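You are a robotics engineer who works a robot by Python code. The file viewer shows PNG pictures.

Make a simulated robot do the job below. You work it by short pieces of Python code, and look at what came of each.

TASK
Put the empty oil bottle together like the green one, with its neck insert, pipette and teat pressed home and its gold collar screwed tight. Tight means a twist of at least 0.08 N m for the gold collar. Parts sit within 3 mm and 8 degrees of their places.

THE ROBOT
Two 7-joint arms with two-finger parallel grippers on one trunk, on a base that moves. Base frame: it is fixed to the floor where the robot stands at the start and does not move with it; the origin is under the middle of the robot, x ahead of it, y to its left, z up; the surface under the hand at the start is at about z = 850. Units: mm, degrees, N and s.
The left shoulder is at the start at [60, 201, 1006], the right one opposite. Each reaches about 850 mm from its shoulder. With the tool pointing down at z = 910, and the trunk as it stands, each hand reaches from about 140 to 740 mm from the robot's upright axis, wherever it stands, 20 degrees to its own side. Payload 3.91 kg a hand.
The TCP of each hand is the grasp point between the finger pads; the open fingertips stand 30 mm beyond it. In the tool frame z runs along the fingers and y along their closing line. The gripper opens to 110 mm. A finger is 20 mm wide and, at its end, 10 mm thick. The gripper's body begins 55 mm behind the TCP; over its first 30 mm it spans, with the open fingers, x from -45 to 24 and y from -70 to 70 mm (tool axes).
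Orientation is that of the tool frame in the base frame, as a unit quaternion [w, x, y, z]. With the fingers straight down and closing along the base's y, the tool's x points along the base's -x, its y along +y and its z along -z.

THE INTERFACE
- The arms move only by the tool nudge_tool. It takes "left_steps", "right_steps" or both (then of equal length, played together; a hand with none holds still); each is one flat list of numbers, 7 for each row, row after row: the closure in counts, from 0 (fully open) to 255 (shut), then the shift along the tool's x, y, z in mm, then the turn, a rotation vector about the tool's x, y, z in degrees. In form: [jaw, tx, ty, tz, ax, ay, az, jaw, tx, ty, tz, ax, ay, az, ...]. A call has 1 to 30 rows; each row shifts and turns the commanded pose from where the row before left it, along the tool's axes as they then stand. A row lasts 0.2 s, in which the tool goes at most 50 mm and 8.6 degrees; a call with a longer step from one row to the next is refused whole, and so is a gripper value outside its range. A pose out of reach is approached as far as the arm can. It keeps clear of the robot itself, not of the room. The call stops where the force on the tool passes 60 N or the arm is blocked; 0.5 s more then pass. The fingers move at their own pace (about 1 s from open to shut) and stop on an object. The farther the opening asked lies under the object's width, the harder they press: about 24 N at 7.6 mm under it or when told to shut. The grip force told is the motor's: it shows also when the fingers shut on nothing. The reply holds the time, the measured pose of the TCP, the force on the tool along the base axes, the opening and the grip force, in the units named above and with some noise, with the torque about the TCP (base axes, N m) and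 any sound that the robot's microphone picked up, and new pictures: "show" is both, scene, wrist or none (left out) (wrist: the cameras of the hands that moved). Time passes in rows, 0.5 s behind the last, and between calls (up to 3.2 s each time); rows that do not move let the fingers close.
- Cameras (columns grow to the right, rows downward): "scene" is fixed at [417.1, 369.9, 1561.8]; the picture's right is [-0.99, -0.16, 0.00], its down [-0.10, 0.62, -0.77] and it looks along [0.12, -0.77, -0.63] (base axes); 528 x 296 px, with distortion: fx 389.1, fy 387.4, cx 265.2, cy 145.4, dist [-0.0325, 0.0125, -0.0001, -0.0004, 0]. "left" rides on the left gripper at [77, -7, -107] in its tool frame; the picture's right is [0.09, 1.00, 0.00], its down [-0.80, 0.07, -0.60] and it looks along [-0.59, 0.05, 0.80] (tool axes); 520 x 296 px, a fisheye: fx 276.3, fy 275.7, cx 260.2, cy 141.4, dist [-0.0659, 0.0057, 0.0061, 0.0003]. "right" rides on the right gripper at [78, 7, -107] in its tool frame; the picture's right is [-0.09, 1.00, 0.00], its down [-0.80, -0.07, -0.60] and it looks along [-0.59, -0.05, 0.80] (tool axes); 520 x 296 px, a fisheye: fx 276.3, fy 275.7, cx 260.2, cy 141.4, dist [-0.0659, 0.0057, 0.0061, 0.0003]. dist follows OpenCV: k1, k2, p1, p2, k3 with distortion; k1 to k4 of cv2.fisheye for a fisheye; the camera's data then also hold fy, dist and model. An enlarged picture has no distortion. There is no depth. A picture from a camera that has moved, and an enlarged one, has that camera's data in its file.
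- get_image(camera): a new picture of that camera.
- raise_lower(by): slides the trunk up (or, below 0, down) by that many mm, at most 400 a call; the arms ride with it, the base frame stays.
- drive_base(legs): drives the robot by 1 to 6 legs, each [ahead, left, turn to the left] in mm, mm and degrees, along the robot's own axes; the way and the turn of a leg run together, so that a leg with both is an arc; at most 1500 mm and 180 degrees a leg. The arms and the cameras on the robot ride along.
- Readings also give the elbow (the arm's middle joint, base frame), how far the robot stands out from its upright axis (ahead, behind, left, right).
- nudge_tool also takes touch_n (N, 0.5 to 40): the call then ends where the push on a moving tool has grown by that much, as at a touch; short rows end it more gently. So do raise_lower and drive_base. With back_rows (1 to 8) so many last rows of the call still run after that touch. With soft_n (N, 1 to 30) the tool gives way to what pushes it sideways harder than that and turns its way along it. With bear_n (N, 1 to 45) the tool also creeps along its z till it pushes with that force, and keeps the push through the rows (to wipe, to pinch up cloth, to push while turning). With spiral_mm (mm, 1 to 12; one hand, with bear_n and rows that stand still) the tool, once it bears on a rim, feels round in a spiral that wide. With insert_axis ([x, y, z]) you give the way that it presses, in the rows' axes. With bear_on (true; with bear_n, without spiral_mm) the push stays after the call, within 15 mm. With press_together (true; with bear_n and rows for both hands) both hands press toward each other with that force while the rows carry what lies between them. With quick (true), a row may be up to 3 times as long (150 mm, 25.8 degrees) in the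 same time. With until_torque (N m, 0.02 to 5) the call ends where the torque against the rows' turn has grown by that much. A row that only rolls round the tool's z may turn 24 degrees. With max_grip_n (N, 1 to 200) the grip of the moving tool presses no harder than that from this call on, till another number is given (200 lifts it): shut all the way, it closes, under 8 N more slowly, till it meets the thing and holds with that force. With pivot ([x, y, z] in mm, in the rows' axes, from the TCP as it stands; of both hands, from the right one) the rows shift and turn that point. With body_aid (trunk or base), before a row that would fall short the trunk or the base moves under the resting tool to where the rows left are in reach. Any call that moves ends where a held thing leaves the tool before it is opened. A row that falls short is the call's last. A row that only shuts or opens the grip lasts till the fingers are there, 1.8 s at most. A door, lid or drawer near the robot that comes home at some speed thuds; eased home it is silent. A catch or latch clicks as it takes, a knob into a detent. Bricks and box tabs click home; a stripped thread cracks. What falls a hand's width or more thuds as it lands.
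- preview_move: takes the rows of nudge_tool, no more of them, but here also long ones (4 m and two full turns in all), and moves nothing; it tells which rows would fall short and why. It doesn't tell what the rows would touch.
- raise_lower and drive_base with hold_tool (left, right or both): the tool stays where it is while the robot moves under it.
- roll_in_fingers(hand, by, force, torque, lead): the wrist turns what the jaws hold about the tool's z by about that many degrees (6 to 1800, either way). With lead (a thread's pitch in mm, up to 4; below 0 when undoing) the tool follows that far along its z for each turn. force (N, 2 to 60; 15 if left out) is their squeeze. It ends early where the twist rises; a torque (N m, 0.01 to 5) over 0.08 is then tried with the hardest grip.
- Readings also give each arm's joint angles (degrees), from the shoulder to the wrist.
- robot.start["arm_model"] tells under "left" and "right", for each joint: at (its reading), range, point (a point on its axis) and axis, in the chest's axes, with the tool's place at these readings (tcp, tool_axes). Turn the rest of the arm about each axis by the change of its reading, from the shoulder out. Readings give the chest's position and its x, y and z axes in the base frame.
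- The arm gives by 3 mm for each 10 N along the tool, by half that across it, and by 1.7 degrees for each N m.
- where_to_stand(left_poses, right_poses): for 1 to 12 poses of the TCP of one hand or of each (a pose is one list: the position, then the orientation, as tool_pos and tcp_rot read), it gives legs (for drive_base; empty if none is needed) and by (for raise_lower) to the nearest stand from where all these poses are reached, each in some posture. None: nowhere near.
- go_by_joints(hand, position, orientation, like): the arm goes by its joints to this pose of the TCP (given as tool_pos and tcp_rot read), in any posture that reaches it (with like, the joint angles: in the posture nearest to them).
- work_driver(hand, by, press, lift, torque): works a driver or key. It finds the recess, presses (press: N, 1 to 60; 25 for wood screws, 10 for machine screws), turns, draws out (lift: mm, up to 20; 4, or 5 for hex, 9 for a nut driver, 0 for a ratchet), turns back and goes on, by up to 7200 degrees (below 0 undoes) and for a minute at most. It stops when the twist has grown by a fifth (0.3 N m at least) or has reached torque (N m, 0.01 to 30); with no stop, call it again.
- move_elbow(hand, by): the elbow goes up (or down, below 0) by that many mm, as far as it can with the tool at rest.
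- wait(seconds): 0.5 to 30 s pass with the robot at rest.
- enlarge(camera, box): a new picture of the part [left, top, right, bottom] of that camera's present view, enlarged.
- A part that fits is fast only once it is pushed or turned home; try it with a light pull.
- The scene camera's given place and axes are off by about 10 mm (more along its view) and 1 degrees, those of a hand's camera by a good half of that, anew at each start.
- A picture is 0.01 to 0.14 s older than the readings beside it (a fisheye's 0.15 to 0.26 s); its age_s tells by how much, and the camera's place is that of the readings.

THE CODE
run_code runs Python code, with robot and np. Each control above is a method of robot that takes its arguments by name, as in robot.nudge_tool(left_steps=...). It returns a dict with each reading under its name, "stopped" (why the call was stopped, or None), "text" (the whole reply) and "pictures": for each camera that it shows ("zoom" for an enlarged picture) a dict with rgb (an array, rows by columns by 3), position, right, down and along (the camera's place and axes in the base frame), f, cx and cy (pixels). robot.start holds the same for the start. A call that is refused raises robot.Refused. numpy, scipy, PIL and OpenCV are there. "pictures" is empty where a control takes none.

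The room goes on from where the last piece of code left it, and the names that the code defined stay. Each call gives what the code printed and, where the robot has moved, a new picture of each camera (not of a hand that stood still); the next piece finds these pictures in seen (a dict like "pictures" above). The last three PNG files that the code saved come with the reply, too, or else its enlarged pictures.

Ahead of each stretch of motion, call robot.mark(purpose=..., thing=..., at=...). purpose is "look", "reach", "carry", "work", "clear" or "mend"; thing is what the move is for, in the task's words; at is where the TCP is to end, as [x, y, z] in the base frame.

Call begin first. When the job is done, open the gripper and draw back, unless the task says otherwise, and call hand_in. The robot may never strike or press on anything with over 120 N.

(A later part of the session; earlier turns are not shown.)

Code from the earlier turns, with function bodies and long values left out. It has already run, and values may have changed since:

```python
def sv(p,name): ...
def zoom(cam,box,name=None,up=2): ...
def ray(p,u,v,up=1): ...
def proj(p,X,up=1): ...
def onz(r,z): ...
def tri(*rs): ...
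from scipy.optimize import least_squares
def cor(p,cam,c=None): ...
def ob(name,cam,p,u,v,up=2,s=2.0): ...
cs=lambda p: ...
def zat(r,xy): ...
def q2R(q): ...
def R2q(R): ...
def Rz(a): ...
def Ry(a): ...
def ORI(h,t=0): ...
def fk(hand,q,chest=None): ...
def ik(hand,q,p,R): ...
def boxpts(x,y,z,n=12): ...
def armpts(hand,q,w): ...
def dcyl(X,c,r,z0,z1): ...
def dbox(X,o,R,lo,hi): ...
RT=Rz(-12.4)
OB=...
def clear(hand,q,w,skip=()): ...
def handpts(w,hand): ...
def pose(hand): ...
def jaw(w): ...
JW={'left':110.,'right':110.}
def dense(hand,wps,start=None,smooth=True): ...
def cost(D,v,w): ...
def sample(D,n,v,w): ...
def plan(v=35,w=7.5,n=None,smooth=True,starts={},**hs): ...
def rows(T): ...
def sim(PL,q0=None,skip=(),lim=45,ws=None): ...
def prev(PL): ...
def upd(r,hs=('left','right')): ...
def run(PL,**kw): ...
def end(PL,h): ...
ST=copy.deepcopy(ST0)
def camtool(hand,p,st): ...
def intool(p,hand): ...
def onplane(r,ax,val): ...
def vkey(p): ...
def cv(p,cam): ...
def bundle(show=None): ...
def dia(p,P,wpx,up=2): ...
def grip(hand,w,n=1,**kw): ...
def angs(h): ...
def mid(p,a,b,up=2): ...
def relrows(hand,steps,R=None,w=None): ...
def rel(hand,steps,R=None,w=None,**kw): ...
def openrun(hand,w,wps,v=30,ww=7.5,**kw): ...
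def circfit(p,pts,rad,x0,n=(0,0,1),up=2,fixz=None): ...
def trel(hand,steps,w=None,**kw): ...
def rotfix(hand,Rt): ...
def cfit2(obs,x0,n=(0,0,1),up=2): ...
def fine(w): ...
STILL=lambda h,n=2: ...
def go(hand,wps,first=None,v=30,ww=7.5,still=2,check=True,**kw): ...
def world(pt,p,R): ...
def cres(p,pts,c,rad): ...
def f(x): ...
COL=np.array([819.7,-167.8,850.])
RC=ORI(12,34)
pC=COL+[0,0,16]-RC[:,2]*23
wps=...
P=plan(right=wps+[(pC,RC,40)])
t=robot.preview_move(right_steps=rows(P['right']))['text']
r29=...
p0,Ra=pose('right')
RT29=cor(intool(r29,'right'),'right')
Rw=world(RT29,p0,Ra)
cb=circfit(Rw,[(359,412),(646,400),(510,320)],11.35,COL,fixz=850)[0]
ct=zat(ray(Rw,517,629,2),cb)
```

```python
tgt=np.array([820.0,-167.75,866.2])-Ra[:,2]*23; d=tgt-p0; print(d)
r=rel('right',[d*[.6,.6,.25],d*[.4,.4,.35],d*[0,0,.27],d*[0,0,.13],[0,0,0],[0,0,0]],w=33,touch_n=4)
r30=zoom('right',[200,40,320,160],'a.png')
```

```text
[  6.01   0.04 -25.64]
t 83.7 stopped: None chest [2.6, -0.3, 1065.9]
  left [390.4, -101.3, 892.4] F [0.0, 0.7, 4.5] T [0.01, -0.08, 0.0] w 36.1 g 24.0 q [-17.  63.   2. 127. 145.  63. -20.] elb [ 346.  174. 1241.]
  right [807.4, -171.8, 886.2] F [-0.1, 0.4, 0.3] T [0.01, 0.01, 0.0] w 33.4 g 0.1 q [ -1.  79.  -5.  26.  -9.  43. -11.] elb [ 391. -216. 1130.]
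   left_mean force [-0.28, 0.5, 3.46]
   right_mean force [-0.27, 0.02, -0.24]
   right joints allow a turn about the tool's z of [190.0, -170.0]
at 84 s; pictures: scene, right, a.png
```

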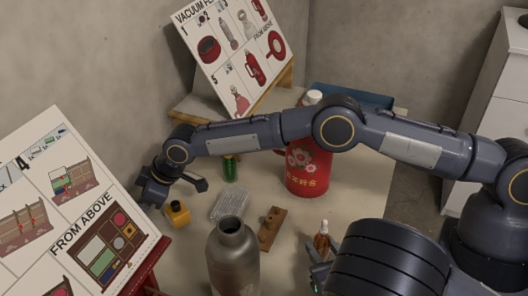

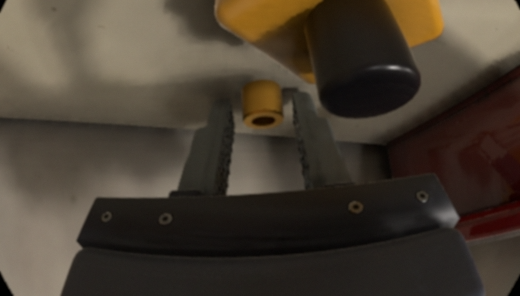

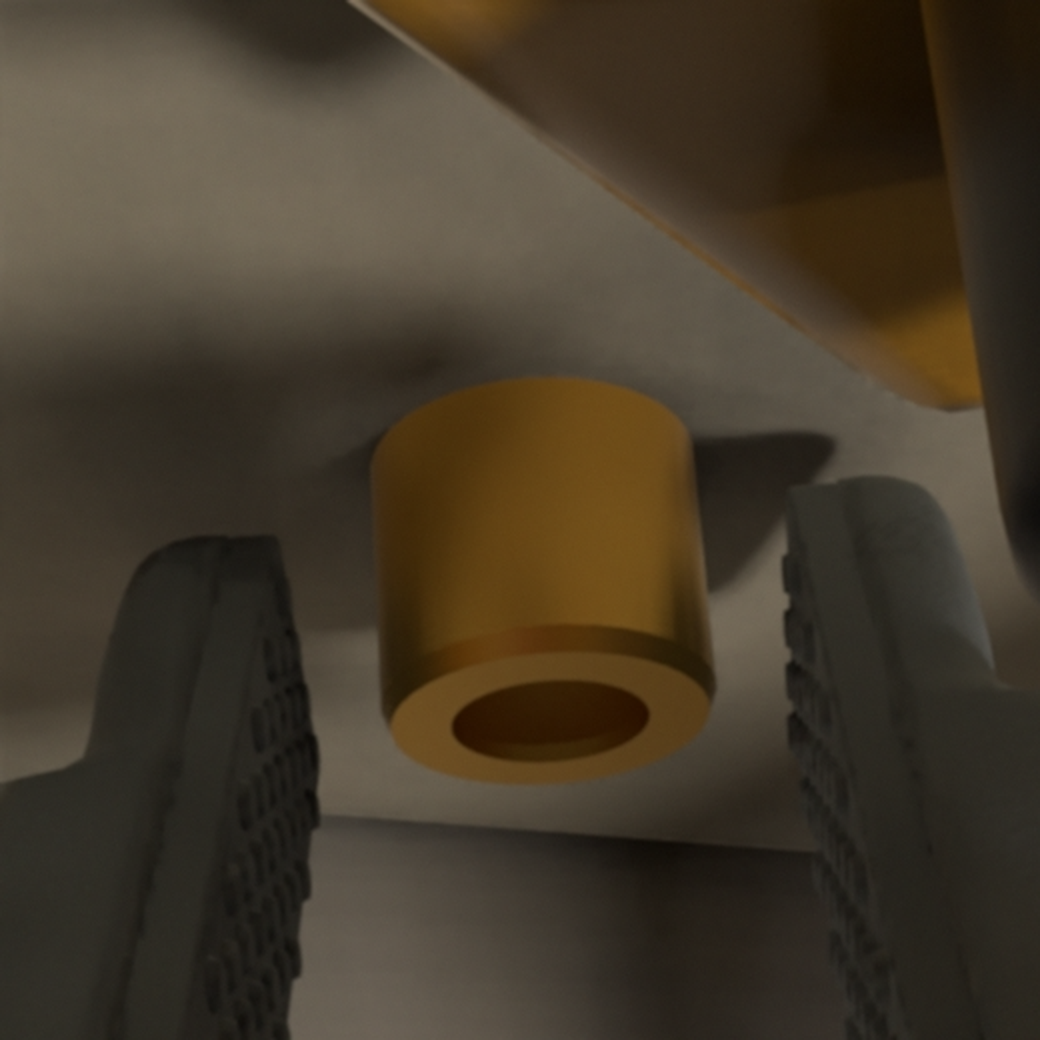

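```python
r=grip('right',0,max_grip_n=18)
r31=zoom('right',[200,40,320,160],'a.png')
p0,Ra=pose('right'); RT31=cor(intool(r31,'right'),'right'); Rw=world(RT31,np.zeros(3),RC)
cb=circfit(Rw,[(371,475),(694,450),(550,377)],11.45,[12,3,-36])[0]; ct=zat(ray(Rw,551,721,2),cb); print(cb,ct,RC.T@cb,RC.T@ct)
cbt=RC.T@cb; cbt[1]=0
AX=np.array([396.5,-113.5,0])
for h in (30,45,60,75):
    RW3=ORI(h,34); pH=AX+[0,0,979]-RW3@cbt
    wps=[(p0+[-5,0,35],Ra,0),(p0+[-60,5,95],ORI(14,34),0),([560,-140,1040],ORI((h+14)/2,34),0),(pH+[30,-3,14],ORI(h-5,34),0),(pH,RW3,0)]
    P=plan(right=wps+[(pH-[0,0,45],RW3,0)]); print(h); q=sim(P,ws={'left':37},lim=35)
```

```text
t 84.7 stopped: None chest [2.6, -0.3, 1065.9]
  right [807.7, -171.4, 885.9] F [-0.1, -0.3, 0.0] T [-0.05, -0.01, -0.03] w 21.9 g 16.6 q [ -1.  79.  -5.  25.  -9.  43. -11.] elb [ 393. -216. 1130.]
   left_mean force [-0.43, 0.22, 3.33]
   right_mean force [0.21, -0.13, 0.19]
   right joints allow a turn about the tool's z of [190.0, -170.0]
[ 11.86   2.62 -35.38] [ 11.84   2.76 -15.69] [ 9.71  0.1  36.12] [-1.3   0.23 19.8 ]
30
rows 18 near: {('right', 'table'): (5, 'finger', 0), ('right', 'red'): (21, 'elbow', 0), ('right', 'perf'): (20, 'body', 0), ('right', 'bottle'): (-9, 'finger', 17)} arm-arm (33, 'cam', 'body', 18)
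   right q [-33.  14. -23. 137. -36.   3.  12.] elbow [ 128. -272. 1390.]
45
rows 18 near: {('right', 'table'): (5, 'finger', 0), ('right', 'red'): (21, 'elbow', 0), ('right', 'perf'): (20, 'body', 0), ('right', 'bottle'): (-9, 'finger', 17)} arm-arm (37, 'finger', 'finger', 18)
   right q [  4.  13.  11. 134.   2.  10. -46.] elbow [ 137. -319. 1374.]
60
rows 18 near: {('right', 'table'): (5, 'finger', 0), ('right', 'red'): (21, 'elbow', 0), ('right', 'perf'): (20, 'body', 0), ('right', 'bottle'): (-9, 'finger', 17)} arm-arm (37, 'finger', 'finger', 18)
   right q [ 19.  16.  23. 129.  10.  20. -70.] elbow [ 148. -342. 1361.]
75
rows 17 near: {('right', 'table'): (5, 'finger', 0), ('right', 'red'): (21, 'elbow', 0), ('right', 'perf'): (20, 'body', 0), ('right', 'bottle'): (-9, 'finger', 16)} arm-arm (37, 'finger', 'finger', 17)
   right q [ 26.  20.  28. 122.   7.  31. -82.] elbow [ 165. -357. 1347.]
at 85 s; pictures: scene, right, a.png
```

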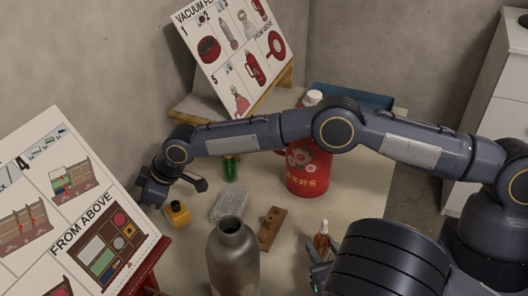

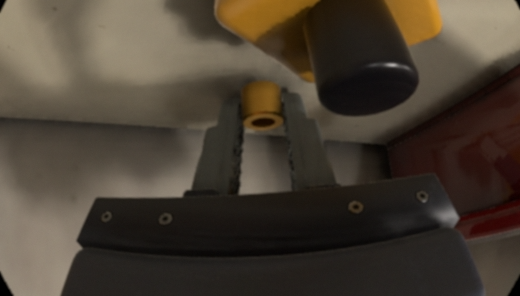

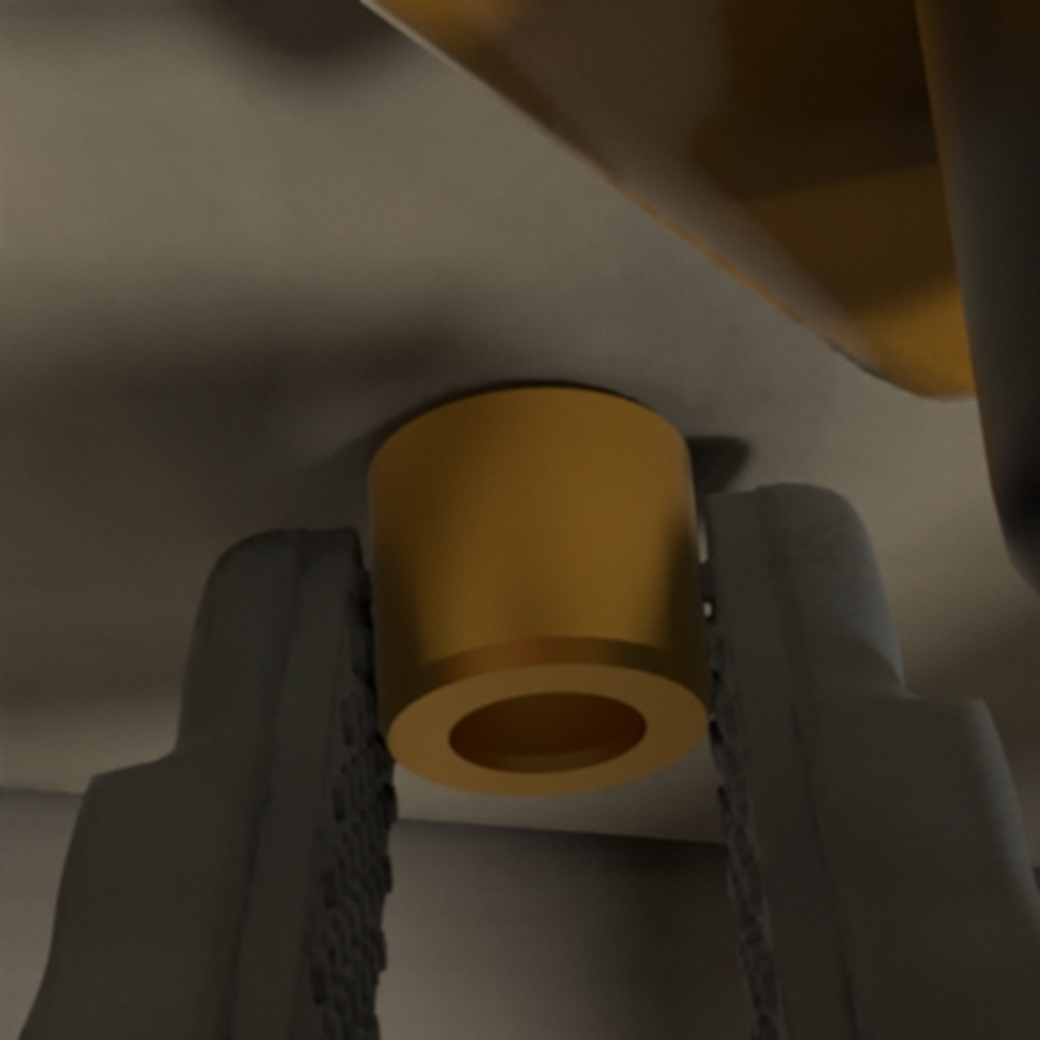

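```python
cb=circfit(Rw,[(369,485),(692,460),(548,388)],11.45,[12,3,-36])[0]; cbt=RC.T@cb; print(cbt); cbt[1]=0
RW3=ORI(75,34); pH=AX+[0,0,979]-RW3@cbt
wps=[(p0+[-5,0,35],Ra,0),(p0+[-60,5,95],ORI(14,34),0),([560,-135,1045],ORI(38,34),0),(pH+[30,-1,16],ORI(68,34),0),(pH,RW3,0)]
P=plan(right=wps,v=30)
q=np.array(ST['right_joint angles'],float); mins=[]
for p,R in zip(*P['right'][:2]):
    q,e=ik('right',q,p,R); c=clear('right',q,22); mins.append((round(c['red'][0]),round(c['bottle'][0]),round(c['green'][0])))
print(mins)
t=robot.preview_move(right_steps=rows(P['right']))['text']; print(t)
if 'every row is in reach' in t and min(m[0] for m in mins)>=20 and min(m[1] for m in mins[:-3])>15:
    robot.mark(purpose='carry',thing='gold collar',at=list(map(float,pH-[0,0,42])))
    r=go('right',wps,v=30); print(pH)
    r32=zoom('right',[180,0,340,160],'a.png')
    l32=zoom('left',[160,0,370,20],'b.png')
    s32=zoom('scene',[280,195,370,246],'c.png')
```

```text
[ 9.14 -0.1  35.69]
[(21, 105, 86), (24, 112, 91), (33, 130, 96), (49, 162, 94), (65, 189, 98), (77, 205, 104), (82, 196, 101), (86, 182, 101), (89, 170, 106), (76, 159, 115), (67, 151, 127), (60, 143, 140), (55, 128, 153), (48, 110, 165), (43, 97, 177), (41, 70, 191), (40, 43, 206), (42, 24, 222), (42, 14, 233), (43, 9, 238)]
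every row is in reach
rows 19 near: {('right', 'table'): (5, 'finger', 0), ('right', 'red'): (21, 'elbow', 0), ('right', 'perf'): (20, 'body', 0), ('right', 'bottle'): (8, 'finger', 19)} arm-arm (66, 'cam', 'finger', 19)
   right q [ 23.  14.  27. 120.  10.  39. -80.] elbow [ 133. -343. 1365.]
t 89.3 stopped: None chest [1.7, -0.8, 1066.5]
  left [390.5, -101.4, 892.4] F [-0.5, 1.5, 3.5] T [0.03, -0.05, 0.0] w 36.1 g 24.0 q [-17.  63.   2. 126. 145.  63. -19.] elb [ 346.  174. 1241.]
  right [392.6, -125.9, 1011.5] F [-0.4, -0.5, 0.4] T [0.02, 0.0, 0.01] w 21.9 g 16.2 q [ 23.  13.  28. 120.  10.  39. -81.] elb [ 132. -343. 1369.]
   left_mean force [-0.2, 1.02, 3.48]
   right_mean force [-0.22, -0.11, 0.22]
   right joints allow a turn about the tool's z of [270.0, -160.0]
{'head': 75.14, 'z': [0.143, 0.5417, -0.8283], 'ytilt': 0.05, 'tilt': 34.07}
[ 393.3  -125.46 1013.71]
at 89 s; pictures: scene, right, a.png, b.png, c.png
```

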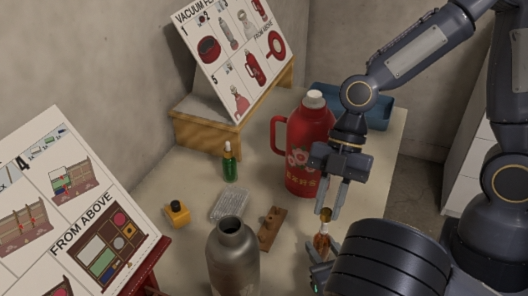

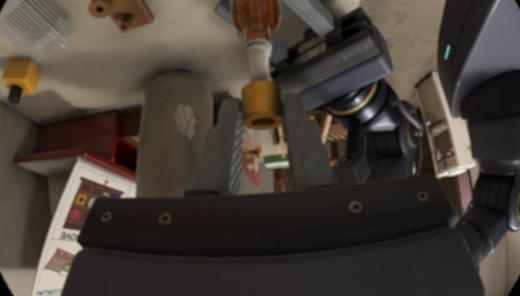

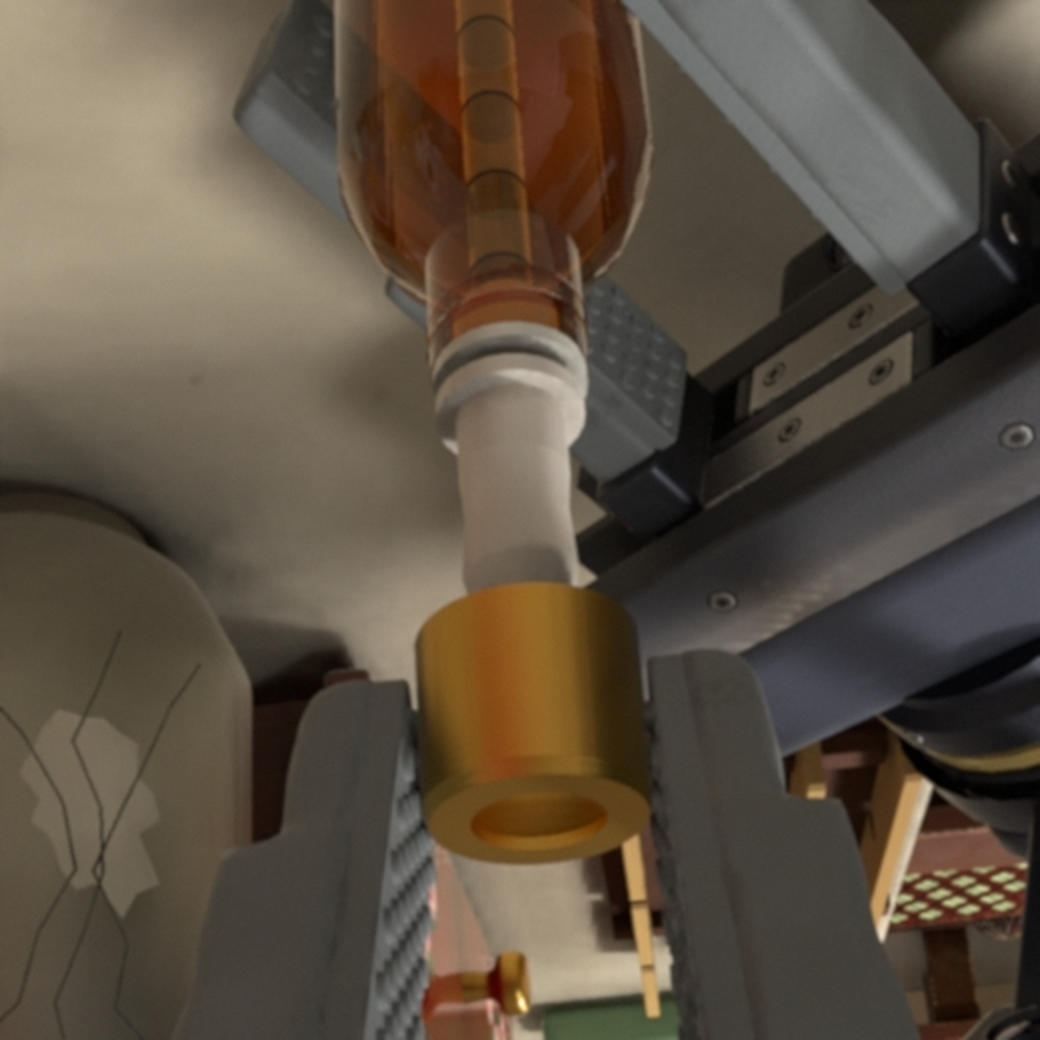

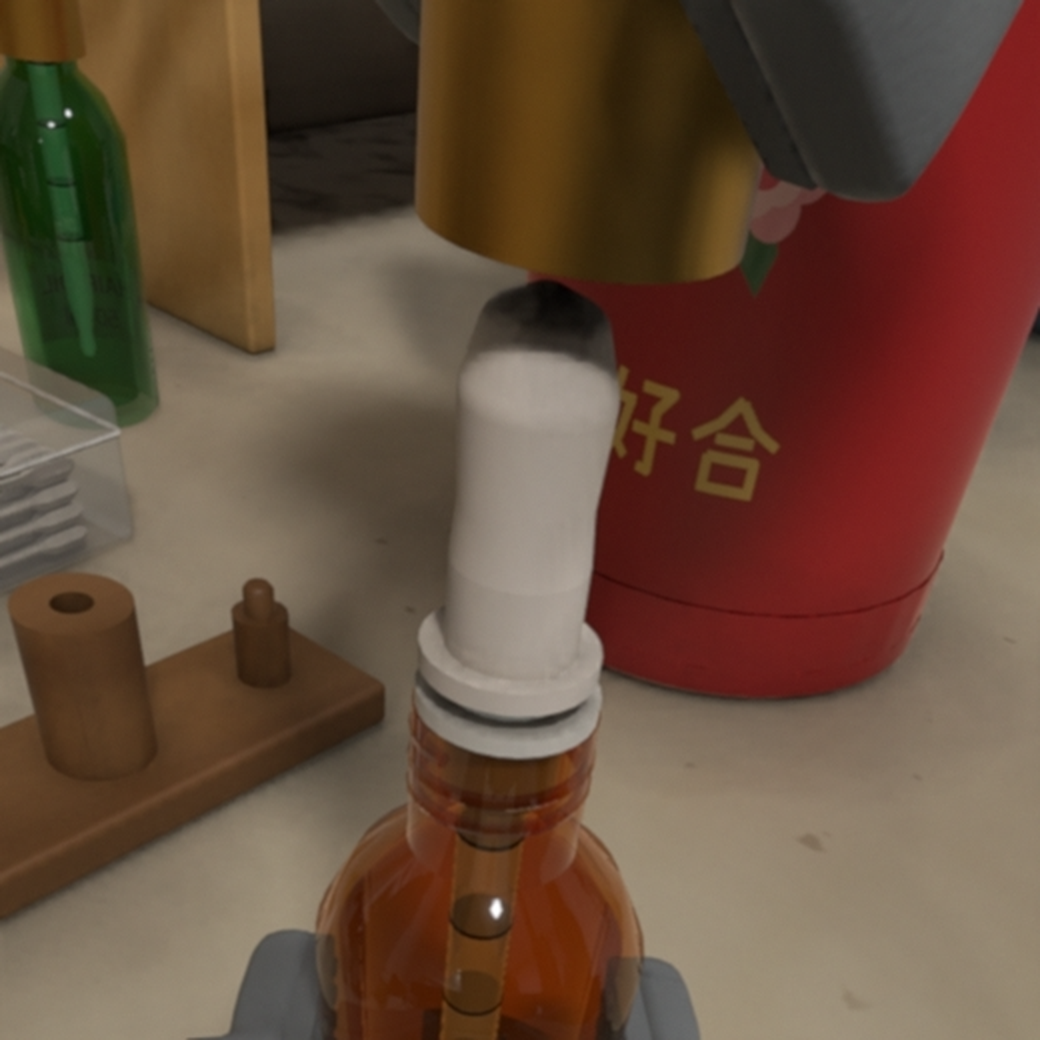

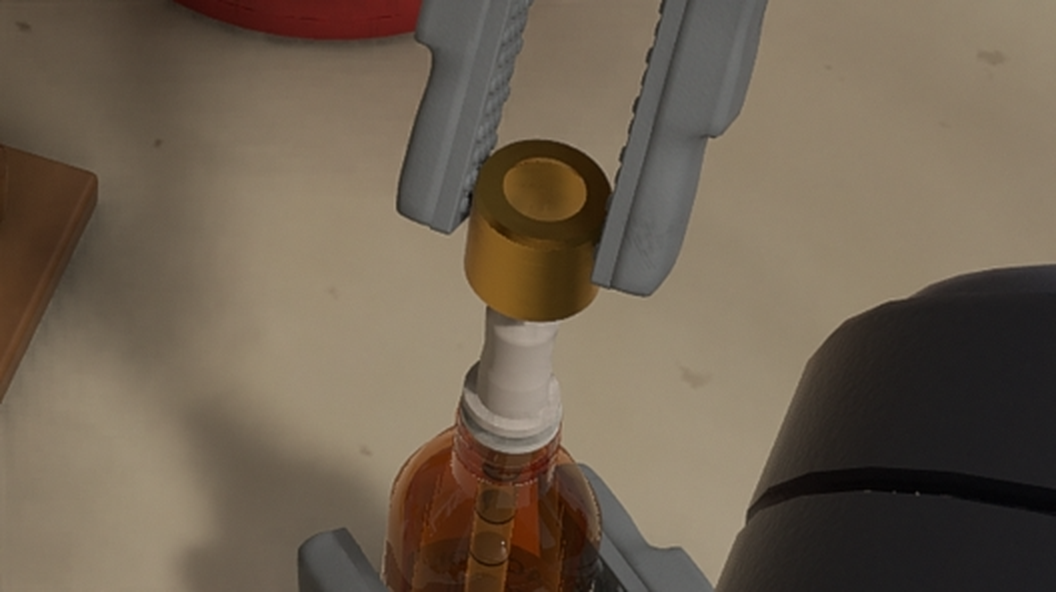

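```python
p0,Ra=pose('right'); RT32=cor(intool(r32,'right'),'right'); Rw=world(RT32,p0,Ra); Lc=cor(l32,'left'); Sc=cs(s32)
def vplane(p,a,b):
    o,d1=ray(p,*a,2); _,d2=ray(p,*b,2); d1=d1[:2]/np.linalg.norm(d1[:2]); d2=d2[:2]/np.linalg.norm(d2[:2]); d=(d1+d2)/np.linalg.norm(d1+d2)
    n=np.array([-d[1],d[0]]); D=(AX[:2]-o[:2])@d
    return n, (o[:2]-AX[:2])@n, D*np.sin(np.arccos(d1@d2)/2)
for nm,p,L in (('left',Lc,dict(colb=((415,195),(750,235)),colt=((422,10),(760,170)),bulb=((458,385),(620,397)),ins=((414,690),(601,706)),neck=((406,820),(578,835)),body=((316,925),(643,955)))),
               ('right',Rw,dict(colb=((416,655),(638,636)),colt=((425,815),(650,795)),bulb=((463,580),(578,570)),ins=((432,385),(587,372)),neck=((425,272),(579,259)),body=((337,150),(652,125)))),
               ('scene',Sc,dict(colb=((465,260),(599,278)),colt=((475,184),(612,200)),ins=((459,405),(562,418))))):
    for k,(a,b) in L.items():
        n,c,rad=vplane(p,a,b); print(nm,k,n,round(c,2),round(rad,2))
print(p0+Ra@cbt, zat(ray(Lc,547,280,2),AX))
```

```text
left colb [0.91 0.41] -1.8 11.19
left colt [0.91 0.41] -1.7 11.02
left bulb [0.9  0.43] -0.2 6.0
left ins [0.91 0.42] -0.44 8.54
left neck [0.91 0.42] -0.36 8.72
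left body [0.91 0.42] -0.39 18.07
right colb [-0.95  0.3 ] 0.44 11.39
right colt [-0.95  0.3 ] 0.45 11.1
right bulb [-0.95  0.3 ] 0.24 6.02
right ins [-0.95  0.3 ] 0.42 8.54
right neck [-0.95  0.3 ] 0.4 8.75
right body [-0.95  0.3 ] 0.48 18.43
scene colb [ 1.   -0.05] -0.2 10.99
scene colt [ 1.   -0.05] -0.25 11.02
scene ins [ 1.   -0.05] -0.06 8.71
[ 395.76 -113.88  976.81] [ 396.59 -113.46  973.82]
at 89 s; pictures: none, as the robot has not moved
```

```python
r=rel('right',[[0.55,1.8,-3]]+[[0,0,-4.5]]*6+[[0,0,-3],[0,0,-2]]+[[0,0,-1.2]]*10,touch_n=3)
r33=zoom('right',[180,0,340,160],'a.png')
l33=zoom('left',[180,0,350,60],'b.png')
s33=zoom('scene',[280,195,370,246],'c.png')
```

```text
t 92.9 stopped: stopped in row 16 (right hand): the force on the tool changed by as much as was asked; the commanded pose now lies on the row's line, as far along as the tool got chest [2.0, -1.0, 1066.5]
  left [390.3, -101.7, 892.5] F [1.6, -1.0, 0.4] T [0.0, -0.03, 0.02] w 36.1 g 24.3 q [-17.  63.   2. 126. 145.  63. -19.] elb [ 346.  174. 1241.]
  right [392.1, -125.1, 970.8] F [-0.4, 0.4, -0.2] T [0.07, 0.08, 0.02] w 21.9 g 16.4 q [ 24.  19.  26. 123.   9.  32. -83.] elb [ 161. -354. 1352.]
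   right joints allow a turn about the tool's z of [310.0, -150.0]
   stopped in row 16 (right hand) the force on the tool changed by as much as was asked; the commanded pose now lies on the row's line, as far along as the tool got
at 93 s; pictures: scene, right, a.png, b.png, c.png
```

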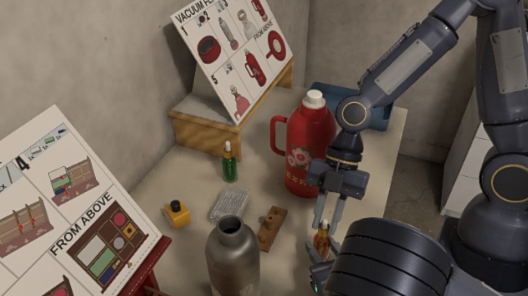

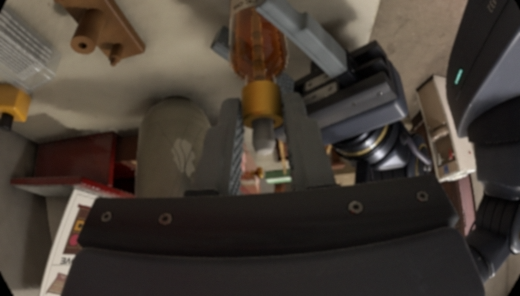

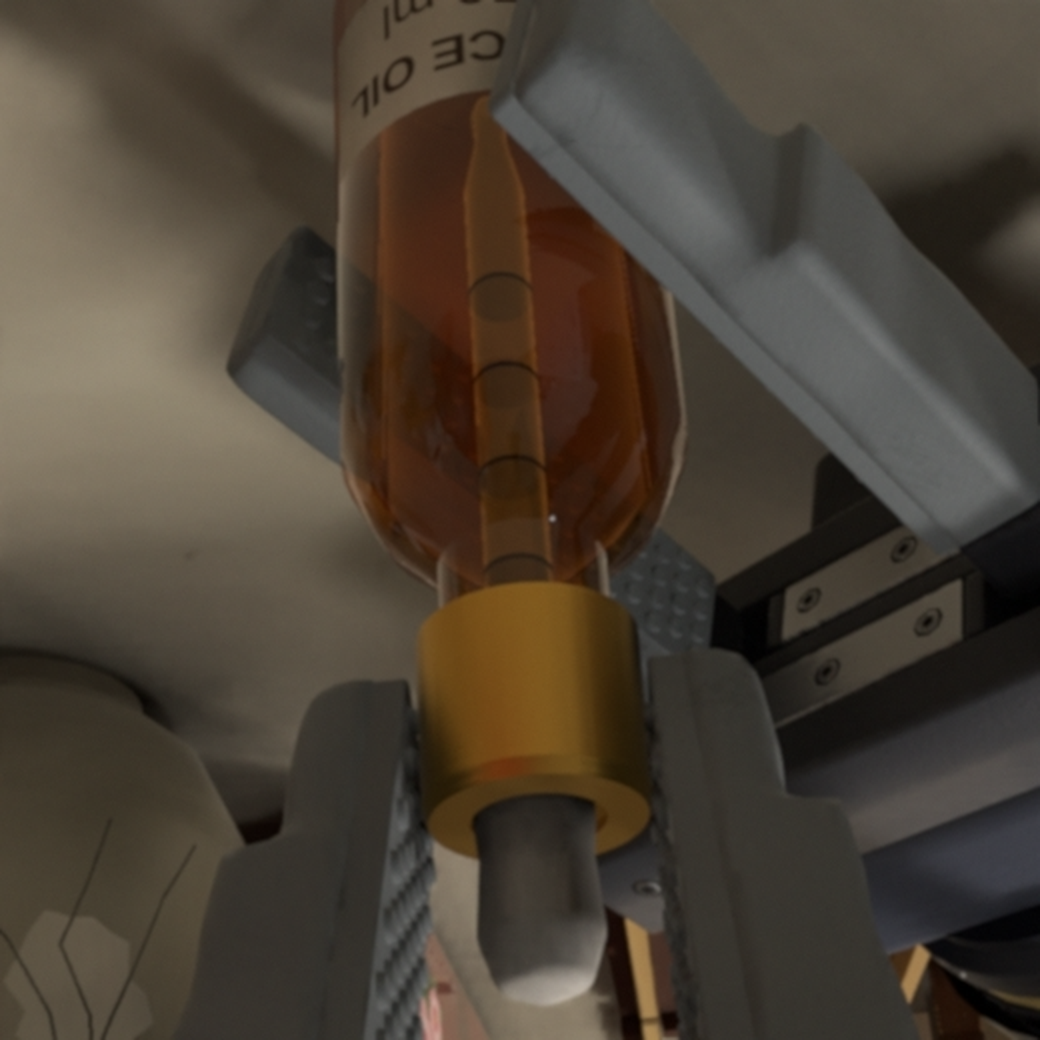

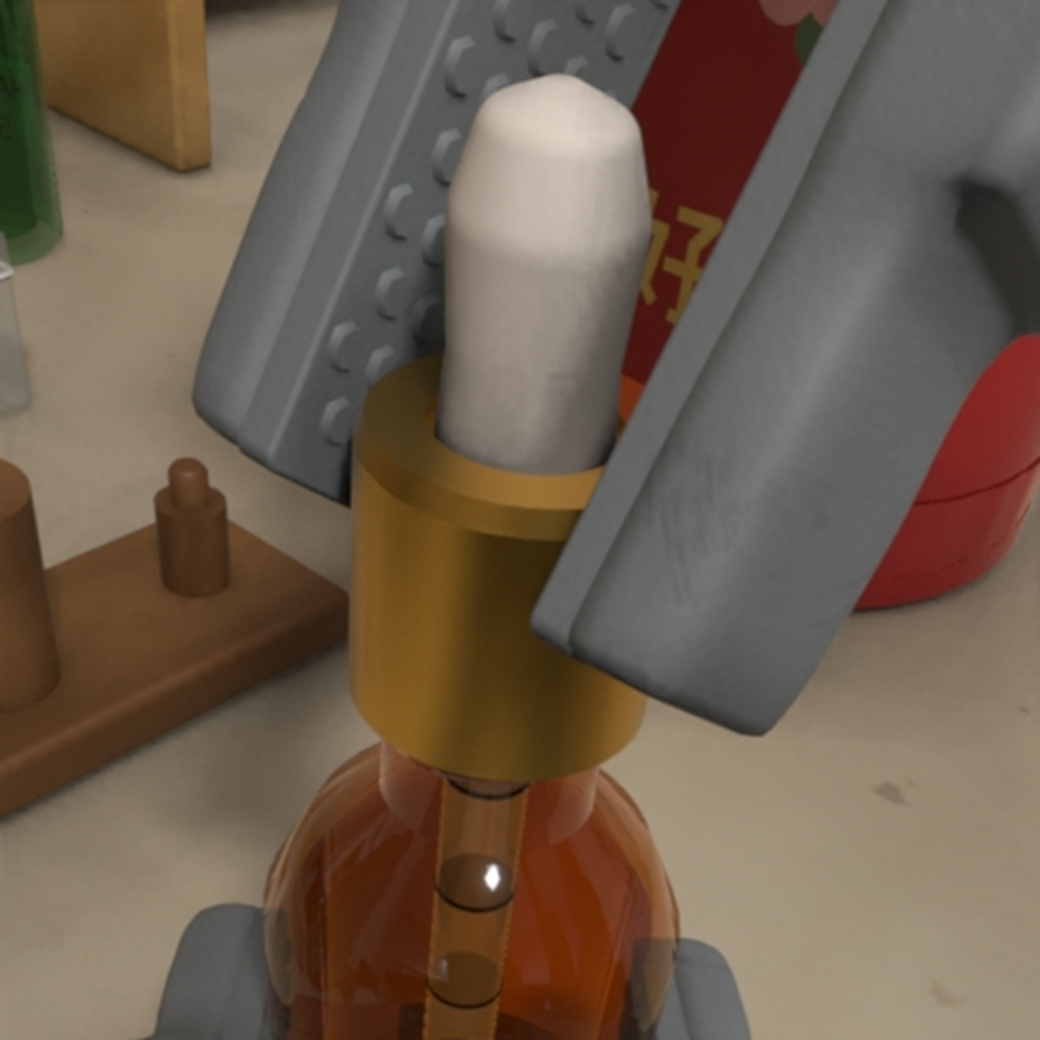

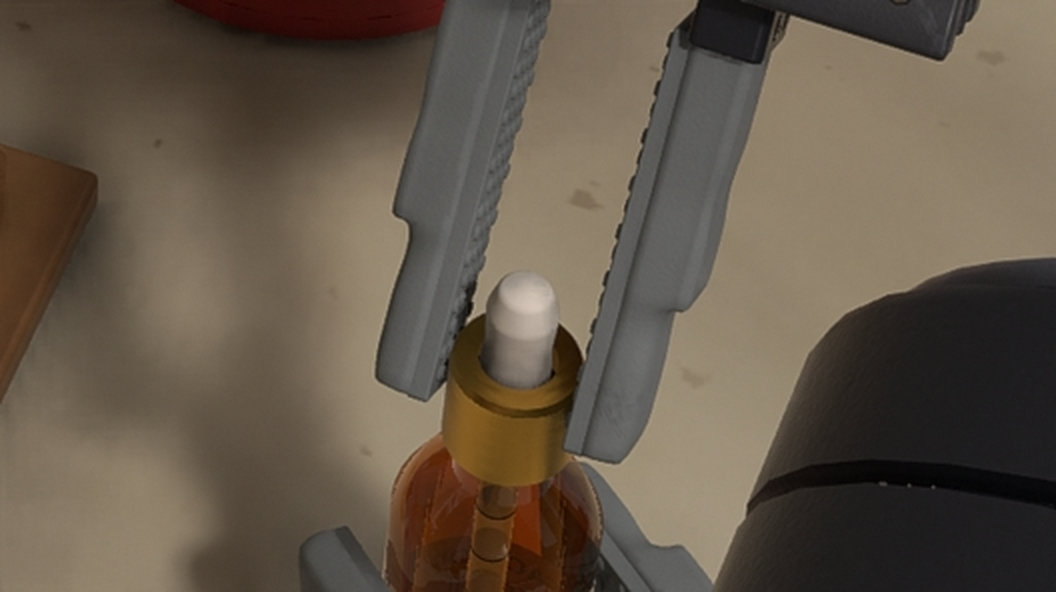

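```python
p0,Ra=pose('right'); print(p0+Ra@cbt)
RS=ORI(100,0); pS=np.array([396.2,-113.6,969.5])
c0=np.array([396.2,-113.6,947.])
robot.mark(purpose='reach',thing='gold collar',at=list(map(float,pS)))
Rm=ORI(87,17)
r=go('right',[((p0+pS)/2+[0,0,0.5],Rm,32),(pS,RS,32)],first=32,ww=7.5)
r34=zoom('right',[200,40,320,160],'a.png')
l34=zoom('left',[180,0,350,60],'b.png')
```

```text
[ 395.26 -113.08  936.11]
rows 8 near: {('right', 'bottle'): (5, 'finger', 2)} arm-arm (29, 'body', 'finger', 3)
   right q [ -9.  27.  14. 112. -31.  54. -58.] elbow [ 210. -283. 1359.]
t 95.5 stopped: None chest [2.2, -0.7, 1066.5]
  left [390.2, -101.3, 892.7] F [-0.4, 0.5, 1.0] T [-0.05, -0.01, -0.02] w 36.1 g 23.6 q [-17.  63.   2. 127. 145.  63. -19.] elb [ 346.  174. 1241.]
  right [396.9, -115.1, 969.5] F [1.1, -0.1, 0.4] T [0.0, 0.03, 0.03] w 32.0 g 0.1 q [ -8.  26.  14. 112. -32.  54. -57.] elb [ 208. -284. 1360.]
   left_mean force [0.14, 0.0, -0.36]
   right_mean force [0.0, 0.28, -0.19]
   right joints allow a turn about the tool's z of [310.0, -140.0]
{'head': 100.07, 'z': [0.0059, -0.0023, -1.0], 'ytilt': -0.31, 'tilt': 0.36}
at 95 s; pictures: scene, right, a.png, b.png
```

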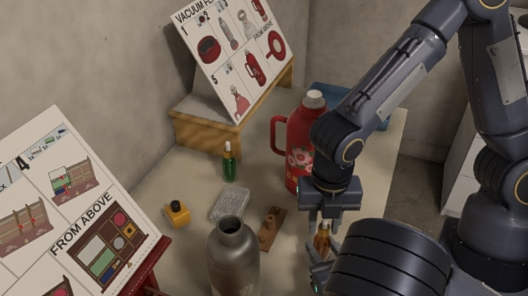

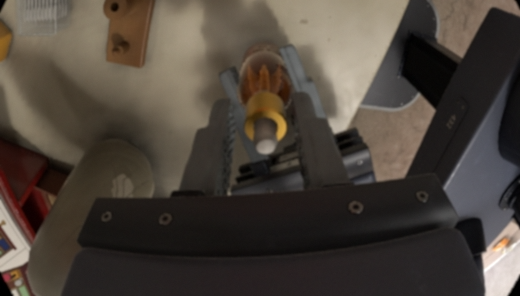

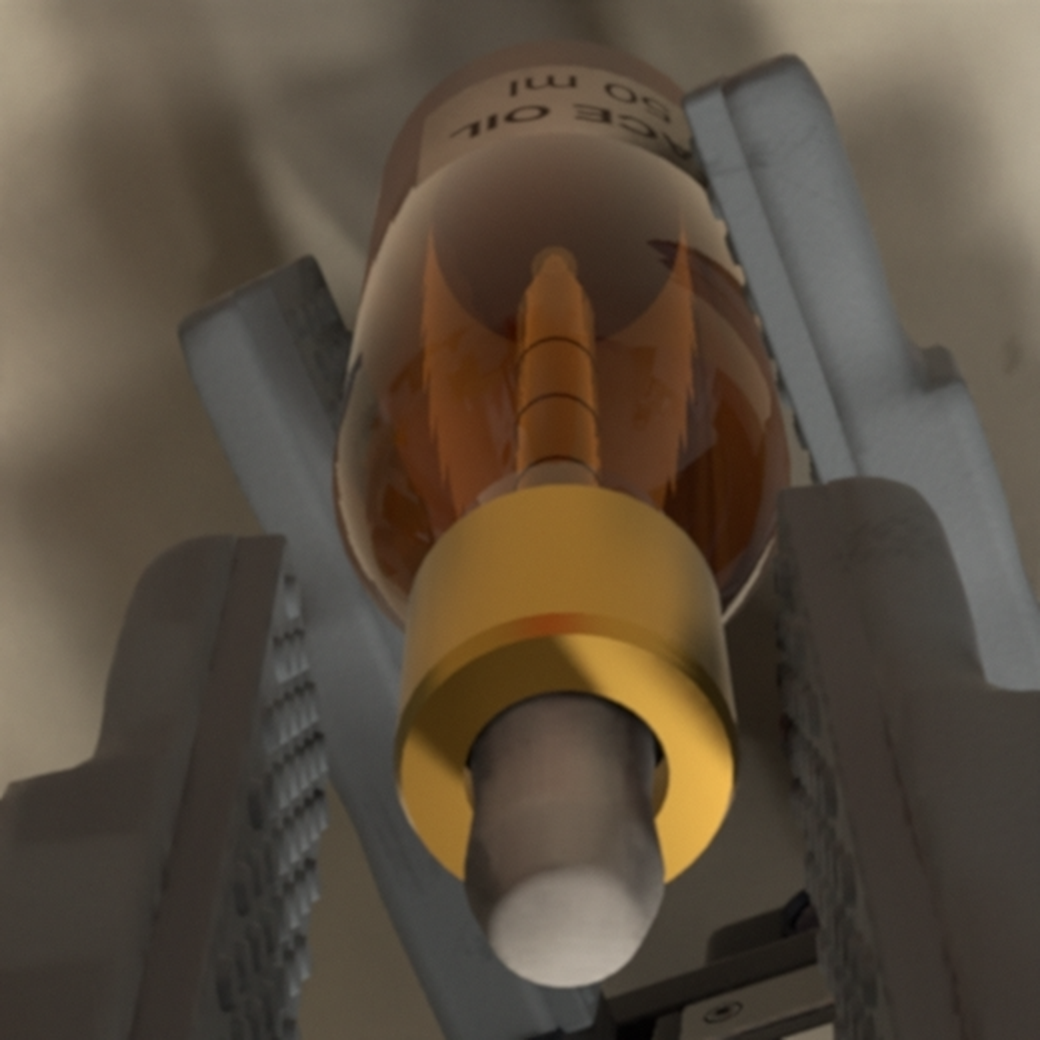

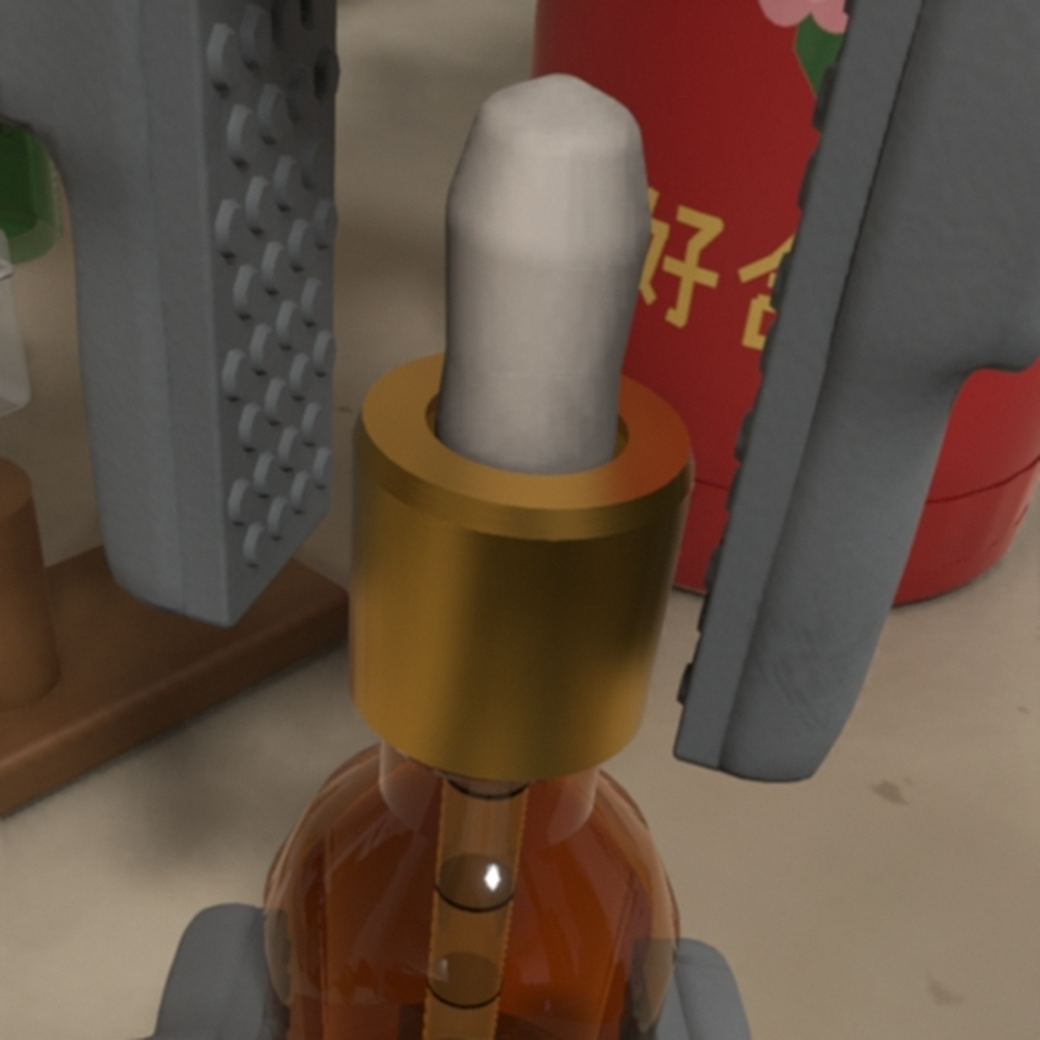

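```python
p0,Ra=pose('right'); RT34=cor(intool(r34,'right'),'right'); Lc=cor(l34,'left')
def f(x):
    d=x[:3]; C=x[3:6]; Rw=world(RT34,p0+d,Ra)
    r=[proj(Lc,p0+d+Ra@np.array(k),2)[0]-uv for k,uv in (([-9.4,-16.7,30],[230,627]),([-9.4,16.7,30],[674,753]),([9.4,-16.7,30],[329,517]))]
    r+=[proj(Lc,C,2)[0]-[527,425],proj(Rw,C,2)[0]-[568,775]]
    return np.r_[np.concatenate(r)/3,d/1.5]
s=least_squares(f,np.r_[0,0,0,396,-113.5,956]); print(s.x,s.fun); Ct=Ra.T@(s.x[3:]-p0-s.x[:3]); print('collar top in tool',Ct)
print('right only',circfit(RT34,[(395,765),(740,760),(560,613)],11.25,[0,0,15]))
for nm,a,b in (('body',(335,470),(790,455)),('base',(383,175),(715,160))):
    o,d,al=mid(RT34,a,b); print(nm,o+d*18.4/np.sin(al))
print('tip',onplane(ray(RT34,555,267,2),2,104.5),'teat top',onplane(ray(RT34,567,935,2),2,-2.5))
```

```text
[   1.91   -0.62   -0.83  397.21 -114.07  954.63] [ 0.34  0.6  -0.46  2.01  1.12 -2.67 -0.66 -0.19  0.67 -0.22  1.28 -0.41
 -0.55]
collar top in tool [-1.95  1.37 14.03]
right only (array([-0.68,  1.29, 13.29]), array([0., 0., 0.]))
body [-0.29  1.64 57.56]
base [ -2.6    1.17 137.6 ]
tip [ -1.56   1.55 104.5 ] teat top [-2.56  0.84 -2.5 ]
at 95 s; pictures: none, as the robot has not moved
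```

```python
robot.mark(purpose='work',thing='gold collar',at=[396.5,-113.6,964.0])
r=trel('right',[[-1.3,1.45,0]],w=28)
r=robot.roll_in_fingers(hand='right',by=360,force=15,torque=0.13,lead=3); upd(r); print(angs('right')); print(r['text'].split('\n')[-3:])
r35=zoom('right',[200,40,320,160],'a.png')
l35=zoom('left',[180,0,350,60],'b.png')
s35=zoom('scene',[280,195,370,246],'c.png')
```

```text
t 96.1 stopped: None chest [2.2, -0.7, 1066.5]
  left [390.2, -101.3, 892.7] F [0.8, -0.9, -0.6] T [-0.04, 0.01, 0.04] w 36.1 g 24.0 q [-17.  63.   2. 127. 145.  63. -19.] elb [ 346.  174. 1241.]
  right [396.1, -112.5, 970.1] F [0.6, -0.5, 1.0] T [0.01, 0.02, 0.0] w 27.9 g 0.2 q [ -9.  26.  14. 113. -32.  54. -57.] elb [ 207. -284. 1359.]
   right joints allow a turn about the tool's z of [310.0, -140.0]
t 110.0 stopped: None chest [2.0, -0.4, 1066.5]
  left [390.6, -101.1, 892.6] F [0.0, 0.5, 0.9] T [0.0, -0.04, -0.02] w 36.1 g 23.8 q [-17.  63.   2. 126. 145.  63. -19.] elb [ 346.  174. 1241.]
  right [395.2, -112.9, 967.1] F [1.2, -0.7, 0.9] T [-0.05, -0.03, 0.0] w 35.1 g 0.1 q [-55.  33. -44. 113.   4.  47.  91.] elb [ 166. -158. 1385.]
   left_mean force [-0.55, 0.43, 1.09]
   right_mean force [0.45, 0.18, -0.64]
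   fingers rolled 360.0
   strokes 3
{'head': -79.86, 'z': [0.0033, -0.0054, -1.0], 'ytilt': 0.13, 'tilt': 0.36}
['chest axes: [[1.0, 0.0, -0.0018], [0.0, 1.0, 0.0001], [0.0018, -0.0001, 1.0]]', 'fingers rolled: 360.0', 'strokes: 3']
at 110 s; pictures: scene, right, a.png, b.png, c.png
```

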